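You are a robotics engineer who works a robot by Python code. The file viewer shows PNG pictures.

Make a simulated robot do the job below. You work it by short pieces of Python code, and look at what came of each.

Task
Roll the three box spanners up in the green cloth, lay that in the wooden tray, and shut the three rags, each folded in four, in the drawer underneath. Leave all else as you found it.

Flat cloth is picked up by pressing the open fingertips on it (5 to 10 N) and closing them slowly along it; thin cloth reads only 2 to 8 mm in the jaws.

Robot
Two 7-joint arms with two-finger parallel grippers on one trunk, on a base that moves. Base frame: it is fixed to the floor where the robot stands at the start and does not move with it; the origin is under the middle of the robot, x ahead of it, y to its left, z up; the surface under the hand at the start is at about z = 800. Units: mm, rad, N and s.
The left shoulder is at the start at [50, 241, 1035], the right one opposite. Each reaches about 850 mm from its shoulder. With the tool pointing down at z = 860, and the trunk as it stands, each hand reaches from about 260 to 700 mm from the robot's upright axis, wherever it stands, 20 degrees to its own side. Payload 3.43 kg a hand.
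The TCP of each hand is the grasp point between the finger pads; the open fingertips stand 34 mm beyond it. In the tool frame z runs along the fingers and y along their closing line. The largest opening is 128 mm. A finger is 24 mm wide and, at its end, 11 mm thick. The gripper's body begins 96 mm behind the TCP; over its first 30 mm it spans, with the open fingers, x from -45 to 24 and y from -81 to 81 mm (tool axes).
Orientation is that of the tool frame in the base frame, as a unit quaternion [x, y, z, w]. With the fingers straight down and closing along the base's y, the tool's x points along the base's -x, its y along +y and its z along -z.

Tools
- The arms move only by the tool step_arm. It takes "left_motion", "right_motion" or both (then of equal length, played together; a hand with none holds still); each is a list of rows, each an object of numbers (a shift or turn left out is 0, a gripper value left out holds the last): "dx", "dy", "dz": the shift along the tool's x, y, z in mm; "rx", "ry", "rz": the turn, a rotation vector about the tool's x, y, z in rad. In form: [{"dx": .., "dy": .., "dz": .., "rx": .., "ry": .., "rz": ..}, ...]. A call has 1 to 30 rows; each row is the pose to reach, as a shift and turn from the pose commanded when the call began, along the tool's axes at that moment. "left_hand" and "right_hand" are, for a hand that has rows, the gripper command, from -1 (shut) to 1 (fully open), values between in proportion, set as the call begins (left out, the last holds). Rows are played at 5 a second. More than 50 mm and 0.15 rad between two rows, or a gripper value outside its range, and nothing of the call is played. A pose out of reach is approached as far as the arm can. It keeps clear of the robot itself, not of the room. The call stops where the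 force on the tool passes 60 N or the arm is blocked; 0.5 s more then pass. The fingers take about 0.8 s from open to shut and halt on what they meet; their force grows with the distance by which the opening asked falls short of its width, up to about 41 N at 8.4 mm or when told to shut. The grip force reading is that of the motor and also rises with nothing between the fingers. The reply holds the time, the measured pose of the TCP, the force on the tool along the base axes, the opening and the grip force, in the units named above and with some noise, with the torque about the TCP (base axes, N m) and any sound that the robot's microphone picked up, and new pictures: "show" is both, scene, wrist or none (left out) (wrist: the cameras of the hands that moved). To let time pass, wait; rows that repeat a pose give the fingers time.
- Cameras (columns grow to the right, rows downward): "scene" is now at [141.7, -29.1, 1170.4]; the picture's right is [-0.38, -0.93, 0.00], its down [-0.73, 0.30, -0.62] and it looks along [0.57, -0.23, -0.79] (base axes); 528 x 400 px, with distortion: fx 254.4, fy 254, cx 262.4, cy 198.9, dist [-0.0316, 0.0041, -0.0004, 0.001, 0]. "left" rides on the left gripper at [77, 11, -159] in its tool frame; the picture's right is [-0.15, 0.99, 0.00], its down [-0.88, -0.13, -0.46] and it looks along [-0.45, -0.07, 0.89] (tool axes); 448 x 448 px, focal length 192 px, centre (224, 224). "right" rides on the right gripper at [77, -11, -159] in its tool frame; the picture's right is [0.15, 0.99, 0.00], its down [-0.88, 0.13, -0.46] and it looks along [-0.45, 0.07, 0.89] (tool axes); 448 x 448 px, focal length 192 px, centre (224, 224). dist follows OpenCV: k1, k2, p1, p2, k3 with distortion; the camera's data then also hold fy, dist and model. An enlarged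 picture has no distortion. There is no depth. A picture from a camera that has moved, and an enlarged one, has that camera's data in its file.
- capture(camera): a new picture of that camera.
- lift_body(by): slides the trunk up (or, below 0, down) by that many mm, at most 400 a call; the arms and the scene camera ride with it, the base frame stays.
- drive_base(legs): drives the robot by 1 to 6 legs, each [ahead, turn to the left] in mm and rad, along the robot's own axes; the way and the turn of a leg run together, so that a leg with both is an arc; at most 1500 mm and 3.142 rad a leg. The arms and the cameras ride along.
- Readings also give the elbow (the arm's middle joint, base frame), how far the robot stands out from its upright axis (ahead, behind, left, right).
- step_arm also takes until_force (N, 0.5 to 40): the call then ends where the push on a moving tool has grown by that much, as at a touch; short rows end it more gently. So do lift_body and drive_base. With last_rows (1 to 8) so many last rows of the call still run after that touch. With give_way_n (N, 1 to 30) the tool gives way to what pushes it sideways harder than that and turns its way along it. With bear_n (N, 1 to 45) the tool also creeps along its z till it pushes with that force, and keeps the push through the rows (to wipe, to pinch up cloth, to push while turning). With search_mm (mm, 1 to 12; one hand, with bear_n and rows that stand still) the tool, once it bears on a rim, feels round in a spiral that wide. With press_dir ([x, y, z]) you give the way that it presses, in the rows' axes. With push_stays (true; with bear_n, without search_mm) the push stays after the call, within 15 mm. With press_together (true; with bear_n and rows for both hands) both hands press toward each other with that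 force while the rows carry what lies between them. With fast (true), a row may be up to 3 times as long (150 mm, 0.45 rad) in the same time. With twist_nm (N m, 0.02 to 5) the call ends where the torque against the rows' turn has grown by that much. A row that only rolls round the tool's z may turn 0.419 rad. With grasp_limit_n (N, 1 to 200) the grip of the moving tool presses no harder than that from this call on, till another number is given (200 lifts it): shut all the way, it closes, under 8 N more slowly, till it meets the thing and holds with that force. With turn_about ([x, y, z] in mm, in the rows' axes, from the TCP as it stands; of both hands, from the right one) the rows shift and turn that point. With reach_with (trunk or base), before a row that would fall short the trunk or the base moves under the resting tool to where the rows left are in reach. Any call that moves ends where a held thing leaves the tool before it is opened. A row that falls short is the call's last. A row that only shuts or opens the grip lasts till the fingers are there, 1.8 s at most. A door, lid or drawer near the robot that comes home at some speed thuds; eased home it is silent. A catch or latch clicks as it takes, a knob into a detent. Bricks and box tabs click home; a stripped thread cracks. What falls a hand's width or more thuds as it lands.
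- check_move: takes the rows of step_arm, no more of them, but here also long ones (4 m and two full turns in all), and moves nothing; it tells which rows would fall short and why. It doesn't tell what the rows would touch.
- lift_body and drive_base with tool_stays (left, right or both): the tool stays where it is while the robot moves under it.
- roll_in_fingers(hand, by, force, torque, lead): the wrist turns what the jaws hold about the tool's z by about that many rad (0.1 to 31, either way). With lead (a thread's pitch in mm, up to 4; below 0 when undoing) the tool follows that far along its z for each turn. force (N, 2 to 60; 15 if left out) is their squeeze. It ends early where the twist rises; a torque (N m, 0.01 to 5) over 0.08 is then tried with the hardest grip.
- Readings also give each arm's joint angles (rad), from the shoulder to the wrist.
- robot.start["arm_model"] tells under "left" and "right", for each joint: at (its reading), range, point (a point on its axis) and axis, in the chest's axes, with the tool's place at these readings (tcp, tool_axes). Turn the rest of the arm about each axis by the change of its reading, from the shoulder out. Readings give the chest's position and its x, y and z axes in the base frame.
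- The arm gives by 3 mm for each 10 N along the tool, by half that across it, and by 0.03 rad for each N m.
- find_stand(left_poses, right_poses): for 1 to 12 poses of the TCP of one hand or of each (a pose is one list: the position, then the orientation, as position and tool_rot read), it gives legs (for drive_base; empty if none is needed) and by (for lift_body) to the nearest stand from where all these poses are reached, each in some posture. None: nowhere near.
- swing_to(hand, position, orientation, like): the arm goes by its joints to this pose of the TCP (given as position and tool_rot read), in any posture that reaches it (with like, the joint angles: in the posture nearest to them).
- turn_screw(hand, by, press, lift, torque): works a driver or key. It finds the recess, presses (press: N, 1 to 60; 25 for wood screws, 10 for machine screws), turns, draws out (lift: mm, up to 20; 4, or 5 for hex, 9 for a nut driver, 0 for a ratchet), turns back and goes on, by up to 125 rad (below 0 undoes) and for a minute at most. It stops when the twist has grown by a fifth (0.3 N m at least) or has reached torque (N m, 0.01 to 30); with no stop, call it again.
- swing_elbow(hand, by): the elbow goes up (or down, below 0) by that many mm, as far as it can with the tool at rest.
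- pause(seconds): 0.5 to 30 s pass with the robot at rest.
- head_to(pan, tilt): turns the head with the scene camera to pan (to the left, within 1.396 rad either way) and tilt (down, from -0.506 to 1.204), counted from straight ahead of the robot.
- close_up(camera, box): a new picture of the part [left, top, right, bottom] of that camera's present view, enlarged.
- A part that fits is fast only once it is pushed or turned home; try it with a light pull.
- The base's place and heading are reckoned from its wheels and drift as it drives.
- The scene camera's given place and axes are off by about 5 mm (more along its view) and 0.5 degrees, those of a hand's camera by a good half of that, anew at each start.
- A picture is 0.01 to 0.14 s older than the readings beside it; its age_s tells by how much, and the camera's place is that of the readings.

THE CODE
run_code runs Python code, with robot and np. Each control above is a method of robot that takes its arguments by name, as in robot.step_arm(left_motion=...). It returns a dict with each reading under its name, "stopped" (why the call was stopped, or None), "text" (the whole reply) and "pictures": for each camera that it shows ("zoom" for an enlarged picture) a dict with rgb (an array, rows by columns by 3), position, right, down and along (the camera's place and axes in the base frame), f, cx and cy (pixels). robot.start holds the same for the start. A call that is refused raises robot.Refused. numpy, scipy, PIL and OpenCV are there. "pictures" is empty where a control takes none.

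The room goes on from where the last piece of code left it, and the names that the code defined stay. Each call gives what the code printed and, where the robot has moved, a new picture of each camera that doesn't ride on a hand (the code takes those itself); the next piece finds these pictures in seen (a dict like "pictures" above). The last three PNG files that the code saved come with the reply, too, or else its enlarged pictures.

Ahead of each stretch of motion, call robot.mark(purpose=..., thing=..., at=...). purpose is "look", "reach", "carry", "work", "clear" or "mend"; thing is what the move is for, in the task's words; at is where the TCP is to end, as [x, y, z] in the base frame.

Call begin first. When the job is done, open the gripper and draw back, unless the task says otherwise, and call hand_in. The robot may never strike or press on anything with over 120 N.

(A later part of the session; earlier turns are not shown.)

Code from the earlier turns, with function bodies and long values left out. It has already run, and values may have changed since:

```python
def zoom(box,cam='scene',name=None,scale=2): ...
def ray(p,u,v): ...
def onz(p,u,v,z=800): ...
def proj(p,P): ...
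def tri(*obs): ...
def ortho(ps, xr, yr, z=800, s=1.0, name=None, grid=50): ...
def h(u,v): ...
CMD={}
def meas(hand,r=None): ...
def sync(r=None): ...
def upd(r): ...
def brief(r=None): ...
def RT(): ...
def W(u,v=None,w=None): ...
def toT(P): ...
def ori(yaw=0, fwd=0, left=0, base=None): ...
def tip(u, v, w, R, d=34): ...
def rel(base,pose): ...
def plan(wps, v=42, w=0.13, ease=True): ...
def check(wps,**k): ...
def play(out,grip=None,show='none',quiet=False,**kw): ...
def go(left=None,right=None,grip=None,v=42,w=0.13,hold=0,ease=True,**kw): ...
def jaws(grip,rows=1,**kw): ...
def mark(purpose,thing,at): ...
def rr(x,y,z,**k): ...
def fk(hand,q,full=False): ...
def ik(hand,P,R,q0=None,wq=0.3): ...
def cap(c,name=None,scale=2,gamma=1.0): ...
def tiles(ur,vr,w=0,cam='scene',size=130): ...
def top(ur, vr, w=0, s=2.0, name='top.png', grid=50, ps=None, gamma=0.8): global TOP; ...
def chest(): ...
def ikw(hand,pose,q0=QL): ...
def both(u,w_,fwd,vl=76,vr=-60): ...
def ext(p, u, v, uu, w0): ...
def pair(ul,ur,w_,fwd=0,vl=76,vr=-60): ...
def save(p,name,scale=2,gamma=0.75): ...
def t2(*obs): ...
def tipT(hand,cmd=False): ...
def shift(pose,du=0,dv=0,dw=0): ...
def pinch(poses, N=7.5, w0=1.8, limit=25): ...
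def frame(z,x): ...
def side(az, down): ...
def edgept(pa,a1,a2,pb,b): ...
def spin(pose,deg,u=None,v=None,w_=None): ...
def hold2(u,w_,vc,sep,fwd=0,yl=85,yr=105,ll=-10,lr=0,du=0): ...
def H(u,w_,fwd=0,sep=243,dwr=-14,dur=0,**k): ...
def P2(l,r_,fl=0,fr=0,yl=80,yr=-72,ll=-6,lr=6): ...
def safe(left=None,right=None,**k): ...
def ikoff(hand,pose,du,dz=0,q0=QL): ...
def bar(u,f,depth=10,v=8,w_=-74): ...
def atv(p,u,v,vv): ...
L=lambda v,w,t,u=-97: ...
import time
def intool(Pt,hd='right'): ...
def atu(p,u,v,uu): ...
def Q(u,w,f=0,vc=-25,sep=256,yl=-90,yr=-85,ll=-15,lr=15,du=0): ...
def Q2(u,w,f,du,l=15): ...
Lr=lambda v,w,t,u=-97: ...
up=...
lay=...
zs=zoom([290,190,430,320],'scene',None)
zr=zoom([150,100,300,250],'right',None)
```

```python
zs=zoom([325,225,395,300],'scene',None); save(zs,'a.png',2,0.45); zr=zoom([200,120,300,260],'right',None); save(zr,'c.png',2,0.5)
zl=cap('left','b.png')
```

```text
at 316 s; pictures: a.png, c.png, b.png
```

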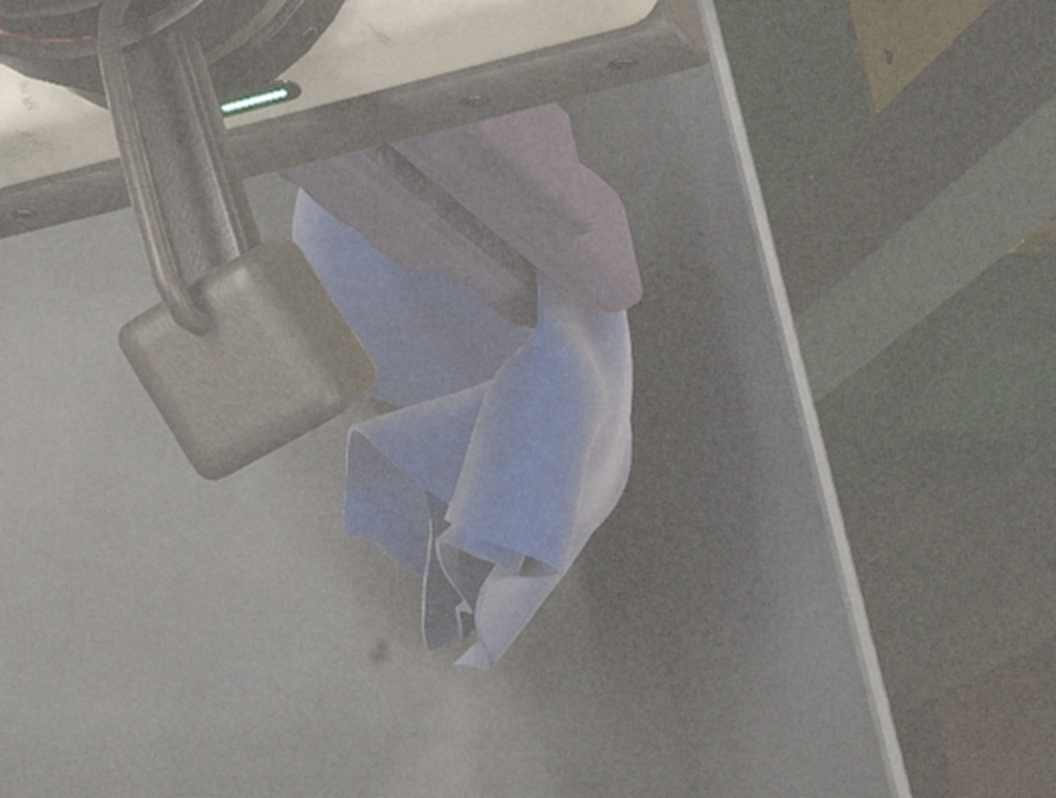

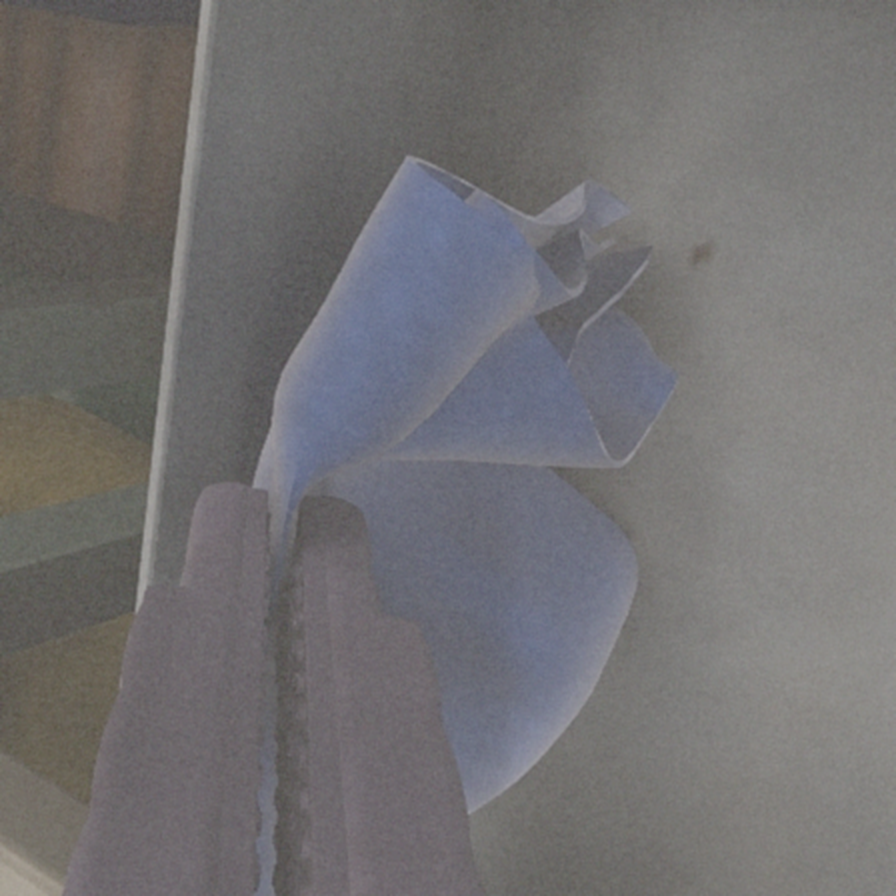

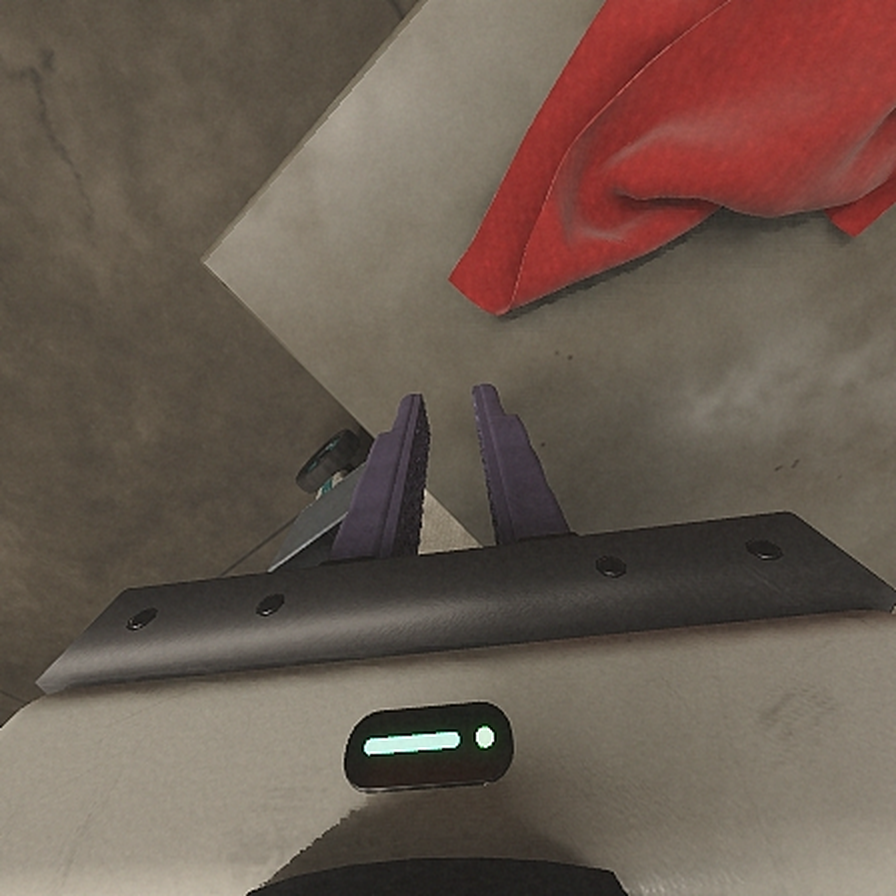

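```python
for nm,a,b in [('loop right',(560,570),(410,157)),('loop left',(448,522),(535,312)),('left pleat',(350,430),(622,465)),('left low',(346,530),(676,378)),('corner a',(428,650),(652,247)),('corner b',(455,665),(630,208)),('corner c',(490,667),(588,182))]:
    print(nm,t2((zs,*a),(zr,*b)))
print(tipT('right'))
```

```text
loop right (array([-161.4, -191.9,   12.3]), array([0.2, 0.2]))
loop left (array([-141. , -185.9,  -24.9]), array([0.9, 0.9]))
left pleat (array([-111.7, -178.5,  -59.5]), array([0.4, 0.4]))
left low (array([-121. , -188. , -103.6]), array([0.3, 0.3]))
corner a (array([-143. , -209.4, -124.8]), array([0.7, 0.7]))
corner b (array([-151.8, -207.6, -102. ]), array([0.6, 0.6]))
corner c (array([-156.5, -209.2,  -83. ]), array([0.1, 0.1]))
[ -96.4 -210.4   -0. ]
at 316 s; pictures: none, as the robot has not moved
```

```python
lay=[Lr(-236,2,38,-122),Lr(-236,-14,38,-122),Lr(-222,-26,39,-100),Lr(-195,-38,41,-84),Lr(-165,-58,43,-82)]
mark('carry','blue rag',lay[-1][0])
r=safe(right=lay,v=14,w=0.08)
zs=zoom([290,210,410,310],'scene',None); save(zs,'a.png',2,0.5); zr=zoom([130,100,330,300],'right',None); save(zr,'c.png',2,0.5)
```

```text
t 319.2 stopped None
  left T [ 72.  340.3 103.1] F [-0.4, -0.9, 0.3] open 24.5 gf 0.1 J [1.64, 0.86, -1.86, 1.44, 1.66, -1.34, -1.56]
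  right T [ -81.6 -141.5  -32.9] F [-1.6, -0.6, 0.9] open 3.7 gf 40.8 J [1.3, 0.07, -2.1, 1.5, 1.32, -1.77, 1.6]
at 319 s; pictures: scene, a.png, c.png
```

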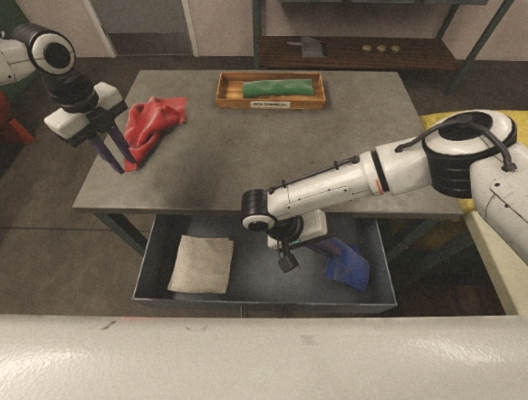

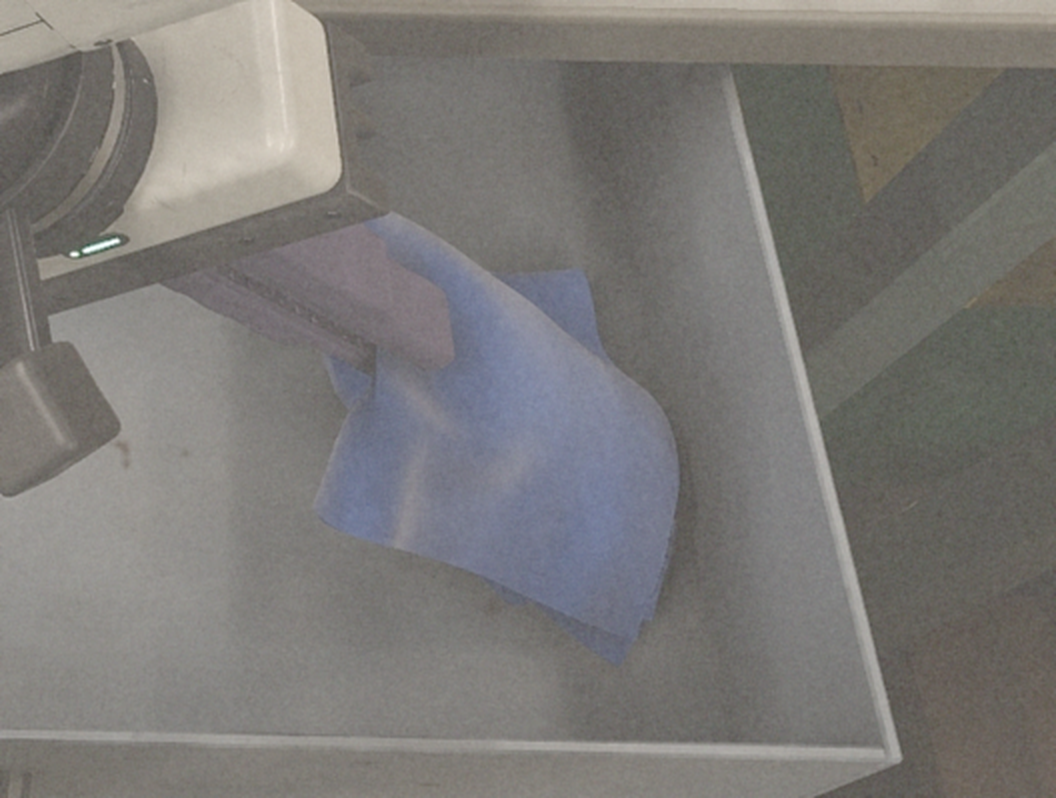

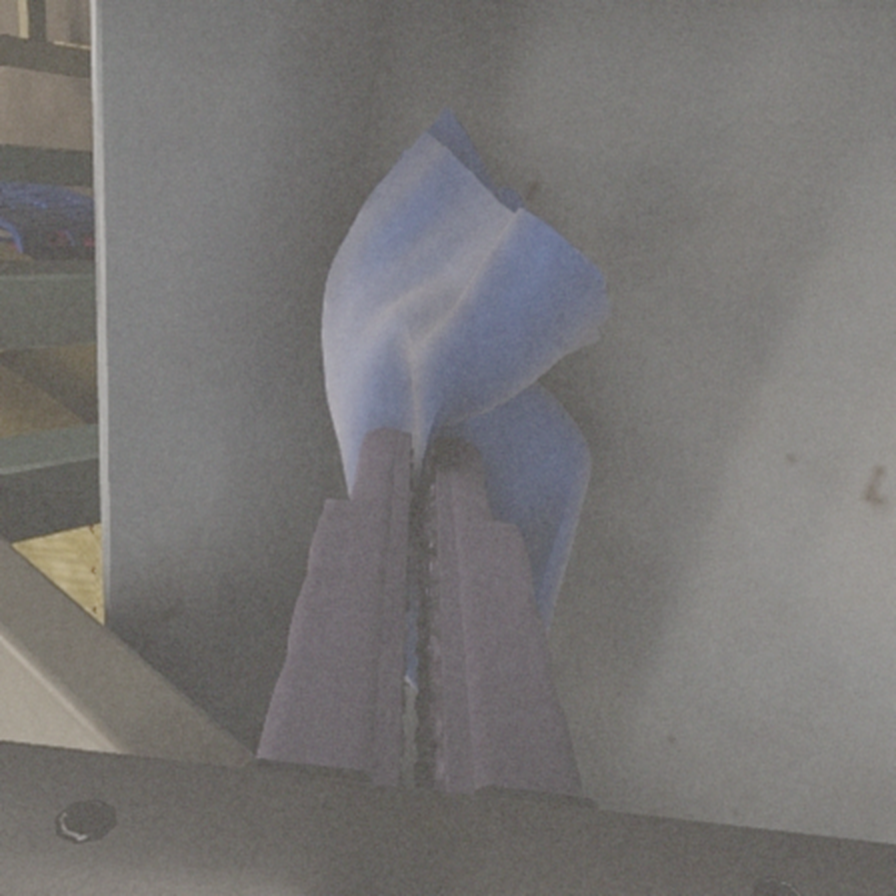

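```python
for q in [(582,270),(620,663),(640,633),(680,470),(510,602)]: print(q,toT(onz(zs,*h(*q),800-128)).round(0))
print('top near corner',t2((zs,638,636),(zr,428,132)))
print('low near corner',t2((zs,620,663),(zr,448,108)))
print('loop end',t2((zs,318,512),(zr,608,285)))
print('kink',t2((zs,402,548),(zr,520,210)))
zs=zoom([320,225,380,295],'scene',None); save(zs,'a.png',2,0.42)
```

```text
(582, 270) [ -27. -248. -128.]
(620, 663) [-159. -237. -128.]
(640, 633) [-149. -245. -128.]
(680, 470) [ -97. -268. -128.]
(510, 602) [-141. -205. -128.]
top near corner (array([-152. , -243.8, -129.8]), array([2.2, 2.2]))
low near corner (array([-159.9, -236.7, -129.7]), array([1.7, 1.7]))
loop end (array([-132.5, -132.7,  -67.4]), array([1.2, 1.2]))
kink (array([-142.9, -155.5,  -64.8]), array([0.9, 0.9]))
at 319 s; pictures: a.png
```

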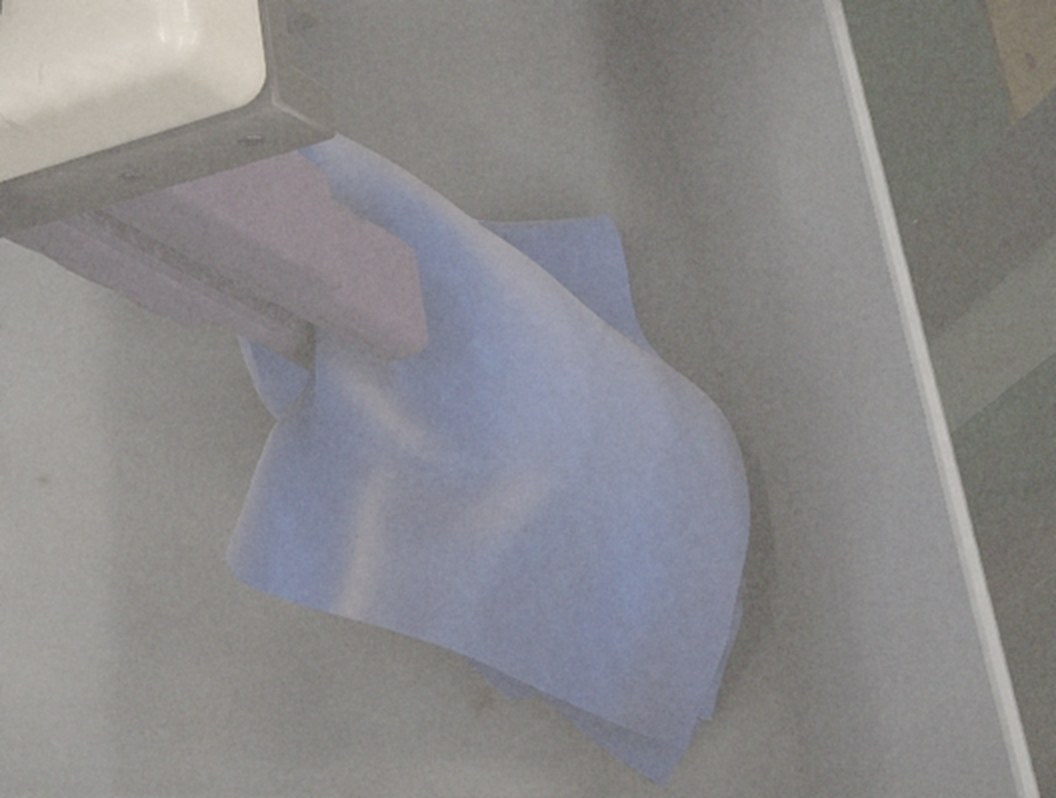

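```python
lay=[Lr(-140,-80,44,-86),Lr(-122,-102,45,-90),Lr(-110,-116,45,-91)]
mark('carry','blue rag',lay[-1][0])
r=safe(right=lay,v=14,w=0.08)
zs=zoom([290,215,390,305],'scene',None); save(zs,'a.png',2,0.45); zr=zoom([110,70,330,290],'right',None); save(zr,'c.png',2,0.5)
```

```text
t 321.0 stopped None
  left T [ 72.  340.4 103.1] F [-0.3, -0.9, 0.2] open 24.5 gf 0.1 J [1.64, 0.86, -1.86, 1.44, 1.66, -1.34, -1.56]
  right T [-90.6 -85.3 -91.3] F [-0.4, -0.1, -1.5] open 3.7 gf 40.2 J [1.11, -0.17, -2.13, 1.1, 1.27, -1.74, 1.52]
at 321 s; pictures: scene, a.png, c.png
```

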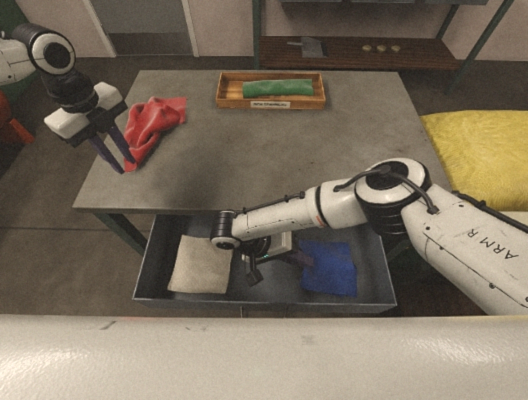

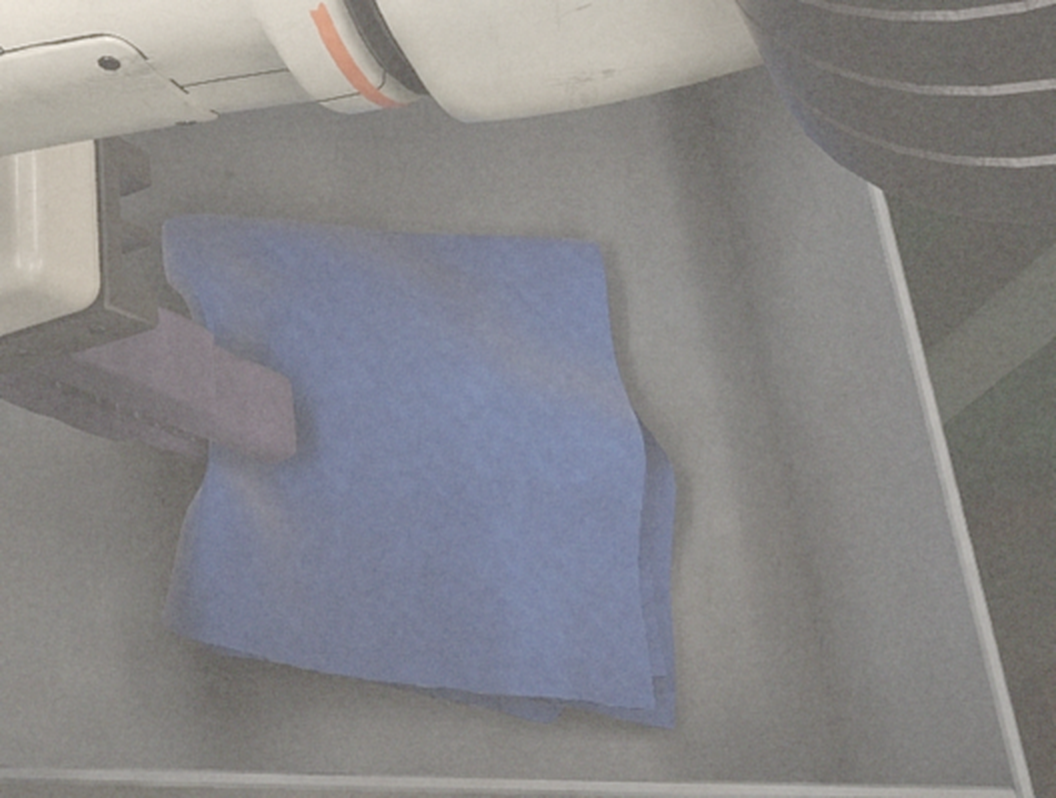

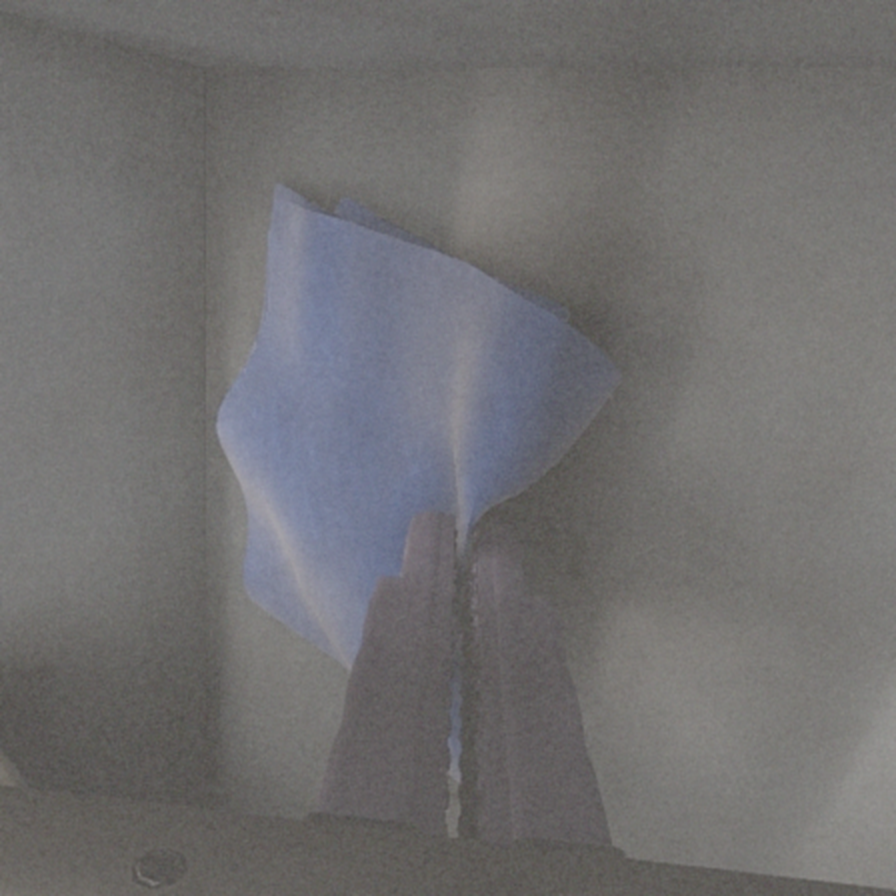

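```python
out_=[Lr(-150,-55,42,-94),Lr(-195,20,34,-97),Lr(-250,95,25,-99),Lr(-318,105,20,-100),Lr(-328,55,25,-100)]
inn=[Lr(-290,42,30,-100),Lr(-245,25,36,-100),Lr(-208,-15,42,-100),Lr(-182,-62,45,-100),Lr(-160,-98,45,-100),Lr(-146,-116,45,-100)]
print(check({'right':out_+inn}))
mark('mend','blue rag',out_[-1][0])
r=safe(right=out_,v=26,w=0.1)
zs=zoom([370,170,500,290],'scene',None); save(zs,'a.png',2,0.5); zr=zoom([150,100,320,270],'right',None); save(zr,'c.png',2,0.5)
```

```text
every row is in reach
t 325.0 stopped None
  left T [ 71.9 340.5 103.1] F [-0.8, -0.5, 0.1] open 24.5 gf 0.0 J [1.64, 0.86, -1.86, 1.43, 1.65, -1.34, -1.56]
  right T [ -99.2 -314.2   85.5] F [-1.1, 0.3, -0.7] open 3.7 gf 40.7 J [1.61, 0.99, -1.98, 2.22, 1.23, -1.68, 1.3]
at 326 s; pictures: scene, a.png, c.png
```

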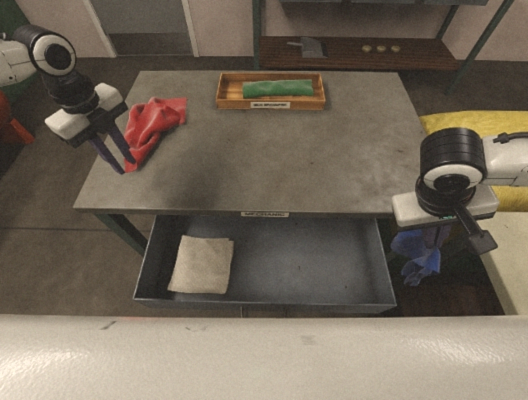

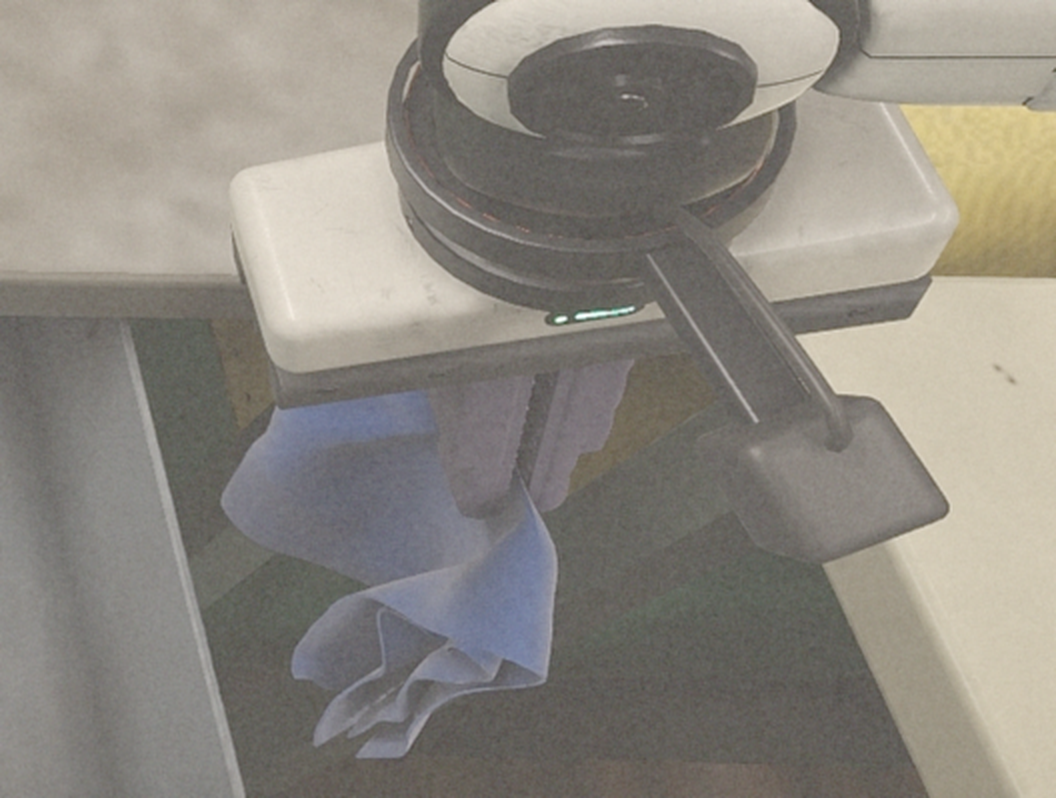

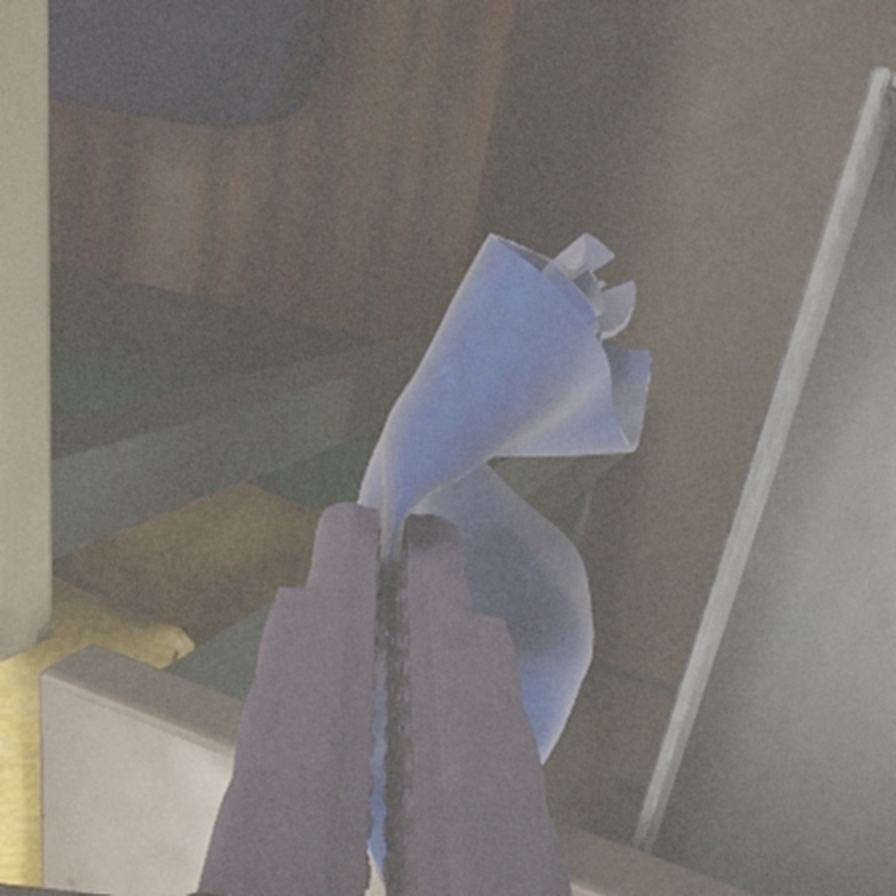

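```python
zs=zoom([385,225,445,290],'scene',None); save(zs,'a.png',2,0.42); zr=zoom([215,160,285,255],'right',None); save(zr,'c.png',2,0.42)
```

```text
at 326 s; pictures: a.png, c.png
```

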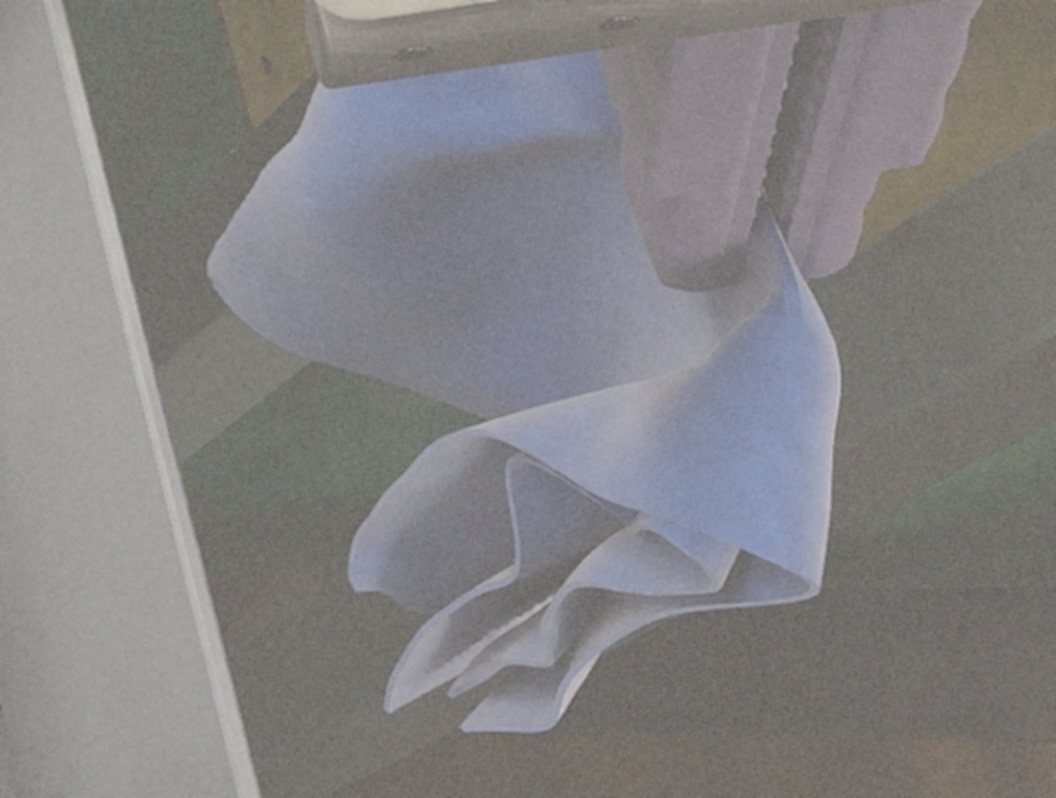

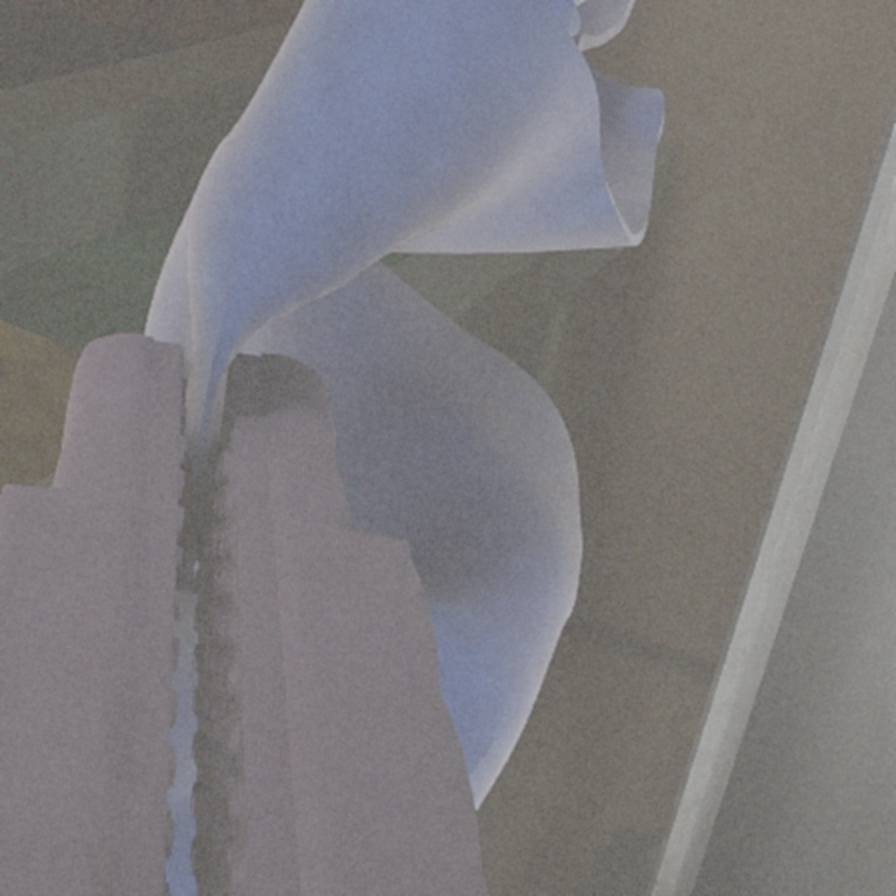

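```python
ov=[Lr(-300,105,15,-100),Lr(-170,105,5,-100),Lr(0,60,0,-100),Lr(48,8,0,-100)]
lay=[Lr(44,-20,0,-100),Lr(20,-34,-4,-100),Lr(-10,-54,-14,-100),Lr(-38,-84,-30,-100),Lr(-58,-116,-45,-100)]
print(check({'right':ov+lay+[Lr(-100,-106,-45,-100),Lr(-120,-50,-35,-100)]}))
mark('mend','blue rag',lay[-1][0])
r=safe(right=ov,v=34,w=0.1)
time.sleep(1)
zs=zoom([200,200,320,320],'scene',None); save(zs,'a.png',2,0.5); zr=zoom([150,100,320,270],'right',None); save(zr,'c.png',2,0.5)
```

```text
every row is in reach
t 329.1 stopped None
  left T [ 72.  340.4 103.1] F [-1.8, 0.9, 0.0] open 24.5 gf 0.0 J [1.64, 0.86, -1.86, 1.44, 1.65, -1.34, -1.56]
  right T [-99.5  48.1  42.1] F [-0.1, 2.1, 0.7] open 3.7 gf 40.8 J [1.44, 0.11, -1.82, 1.74, 1.39, -1.33, 1.7]
at 331 s; pictures: scene, a.png, c.png
```

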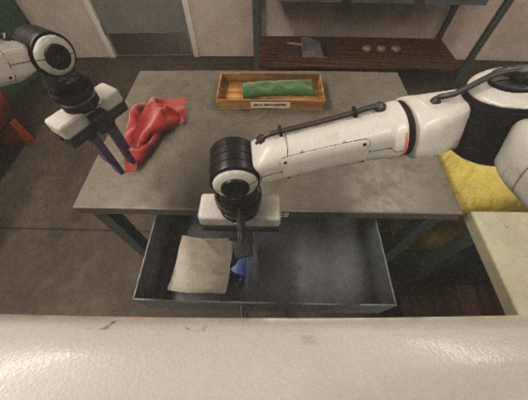

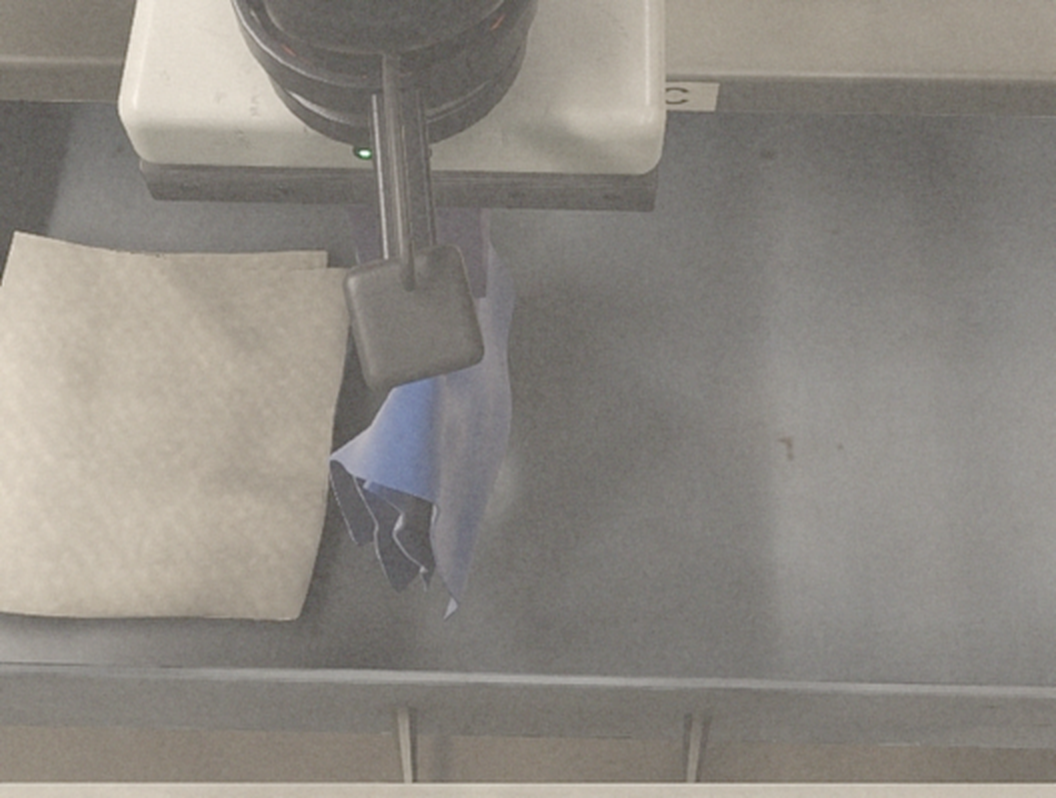

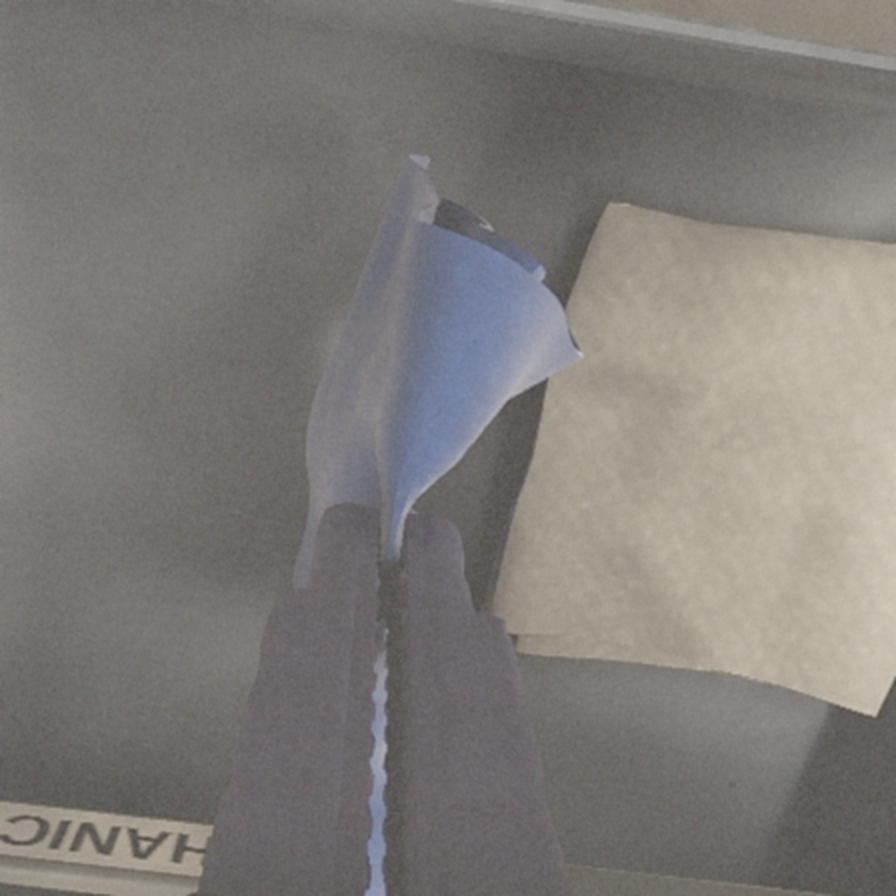

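```python
lay=[Lr(52,-20,0,-108),Lr(30,-33,0,-102),Lr(0,-50,-4,-97),Lr(-30,-78,-18,-95),Lr(-48,-102,-34,-95),Lr(-58,-116,-45,-95)]
mark('carry','blue rag',lay[-1][0])
r=safe(right=lay,v=14,w=0.09)
zs=zoom([220,215,320,305],'scene',None); save(zs,'a.png',2,0.45); zr=zoom([130,70,350,290],'right',None); save(zr,'c.png',2,0.5)
```

```text
t 334.7 stopped None
  left T [ 71.8 340.6 103. ] F [-0.8, 1.4, -0.8] open 24.5 gf 0.1 J [1.64, 0.86, -1.86, 1.44, 1.66, -1.34, -1.56]
  right T [-94.4 -82.5 -91.7] F [-0.6, 1.3, 1.2] open 3.7 gf 40.6 J [0.91, 0.86, -1.8, 1.69, 1.93, -0.38, 0.29]
at 335 s; pictures: scene, a.png, c.png
```

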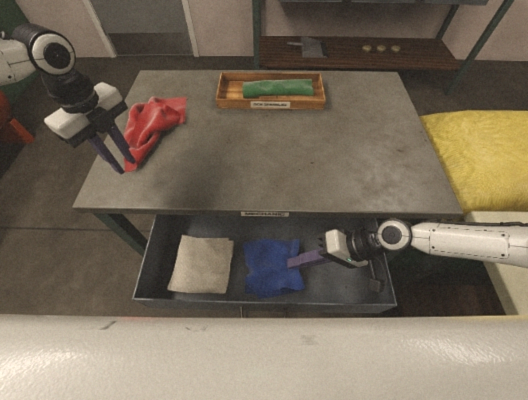

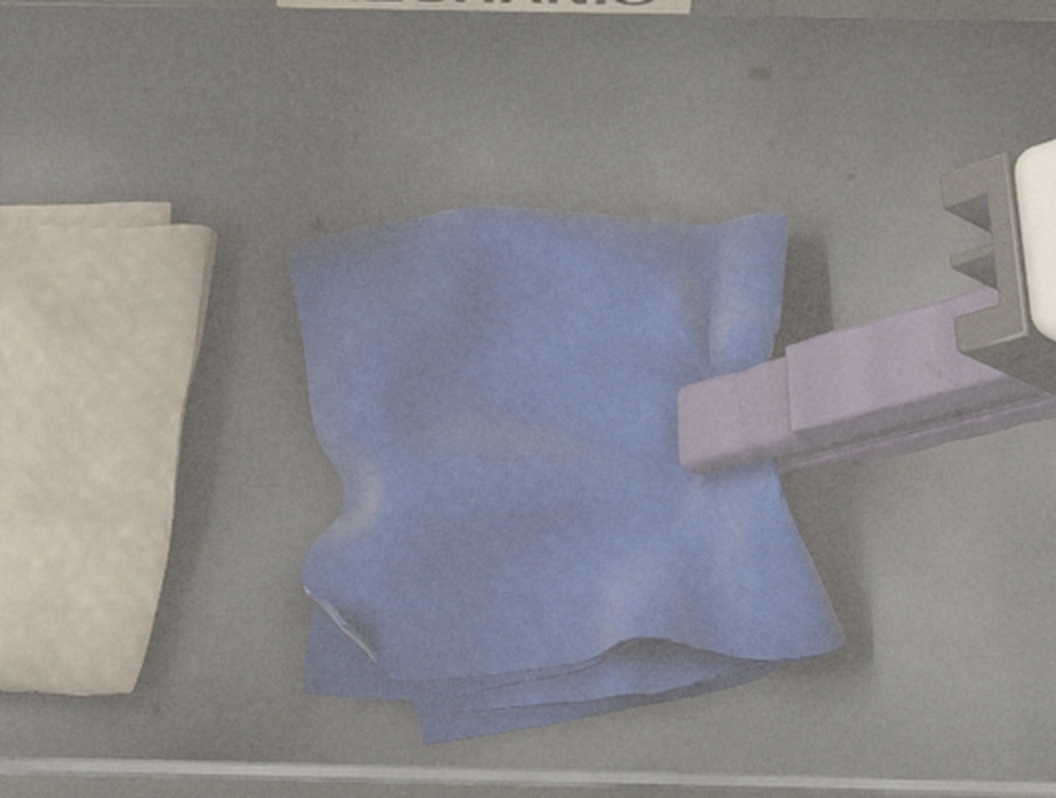

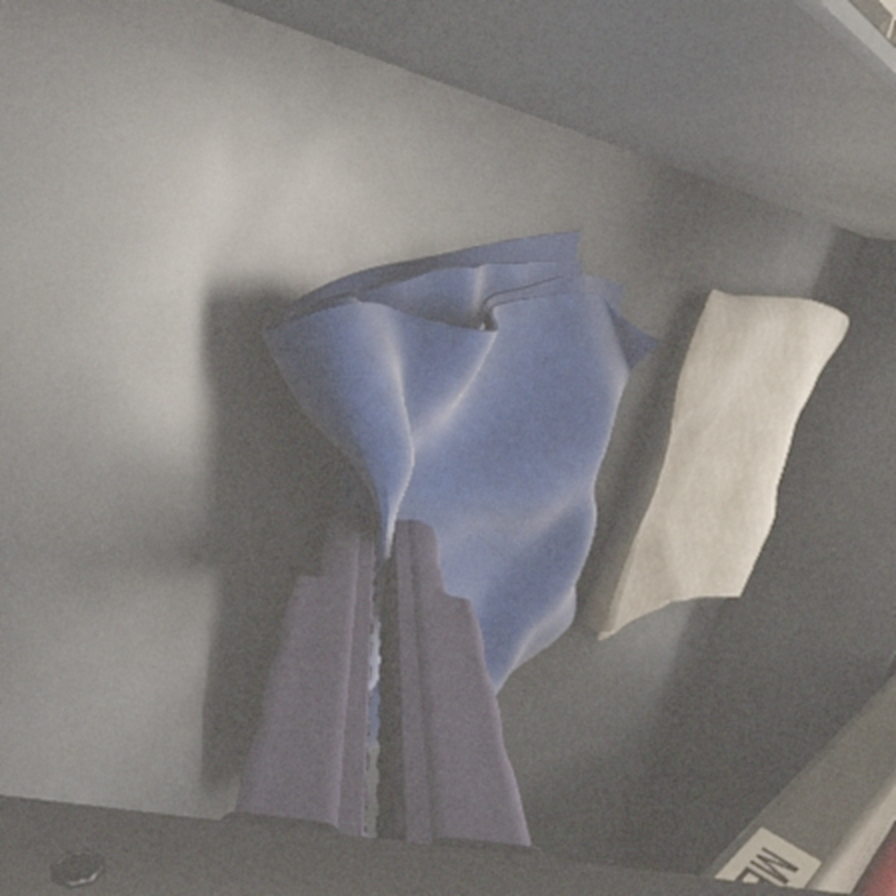

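```python
zr=zoom([235,110,305,180],'right',None); save(zr,'c.png',2,0.45)
zs=zoom([240,262,285,300],'scene',None); save(zs,'a.png',2,0.4)
zs2=zoom([240,232,285,270],'scene',None); save(zs2,'b.png',2,0.4)
```

```text
at 335 s; pictures: c.png, a.png, b.png
```

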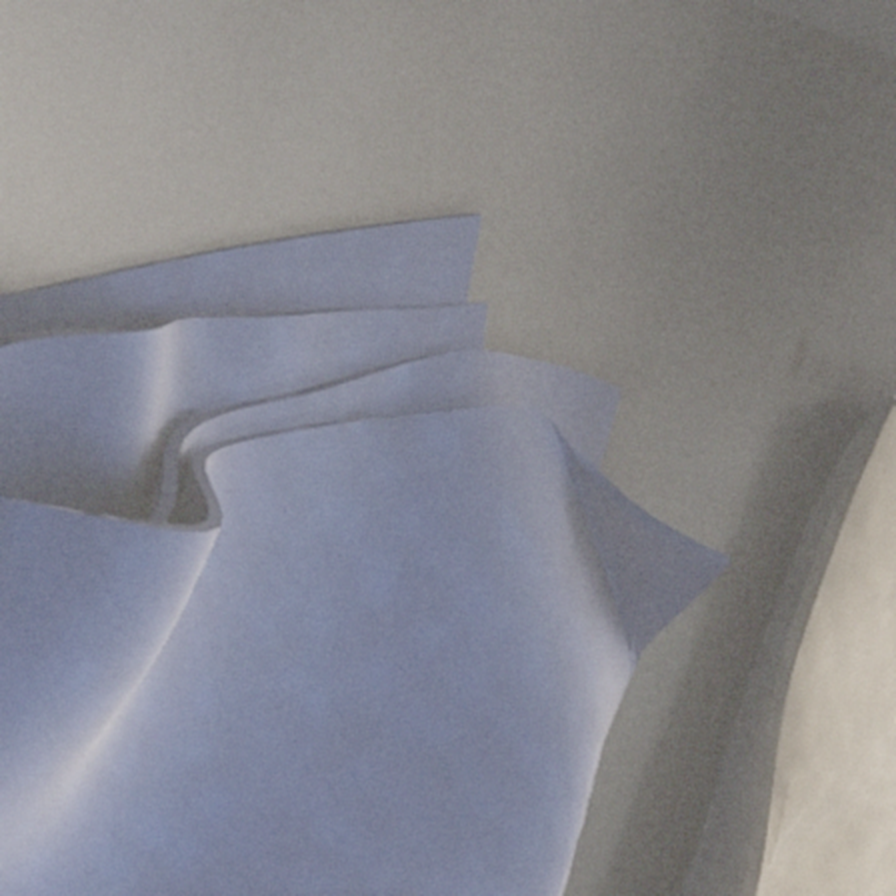

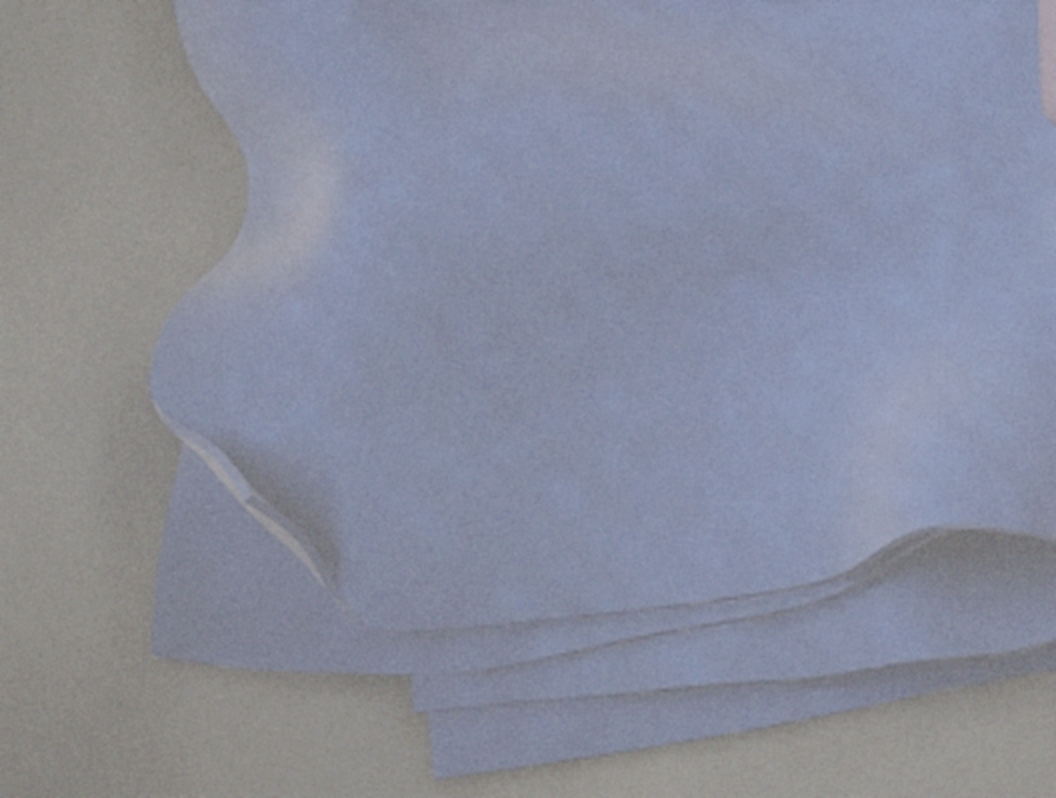

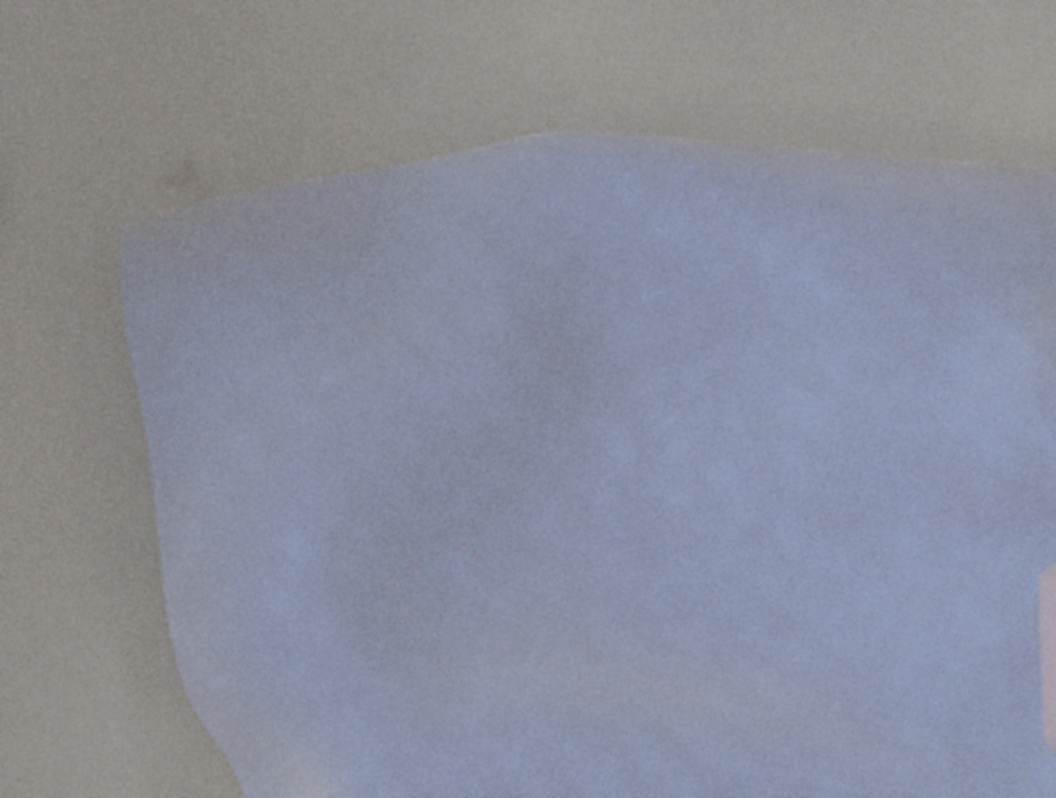

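```python
wd=[Lr(-103,-107,-45,-95),Lr(-122,-70,-42,-95),tip(-90,-170,40,ori(yaw=-20,left=40))]
print(check({'right':[Lr(-61,-112,-45,-95)]+wd}))
mark('clear','blue rag',wd[-1][0])
r=play({'right':[Lr(-59,-114,-45,-95),Lr(-60,-113,-45,-95),Lr(-62,-112,-45,-95)]},{'right':15},quiet=True)
r=safe(right=wd,v=[12,25,40] if False else 18)
zs=zoom([220,215,330,305],'scene',None); save(zs,'a.png',2,0.45); zr=zoom([110,70,350,310],'right',None); save(zr,'c.png',2,0.5)
```

```text
every row is in reach
t 338.8 stopped None
  left T [ 71.8 340.5 103. ] F [-0.7, 1.3, -0.6] open 24.5 gf 0.1 J [1.64, 0.86, -1.86, 1.44, 1.66, -1.34, -1.56]
  right T [ -89.5 -192.    66.3] F [-0.4, 1.3, -1.7] open 14.6 gf 0.0 J [1.24, 1.33, -1.72, 2.05, 1.96, -0.78, 0.76]
at 339 s; pictures: scene, a.png, c.png
```

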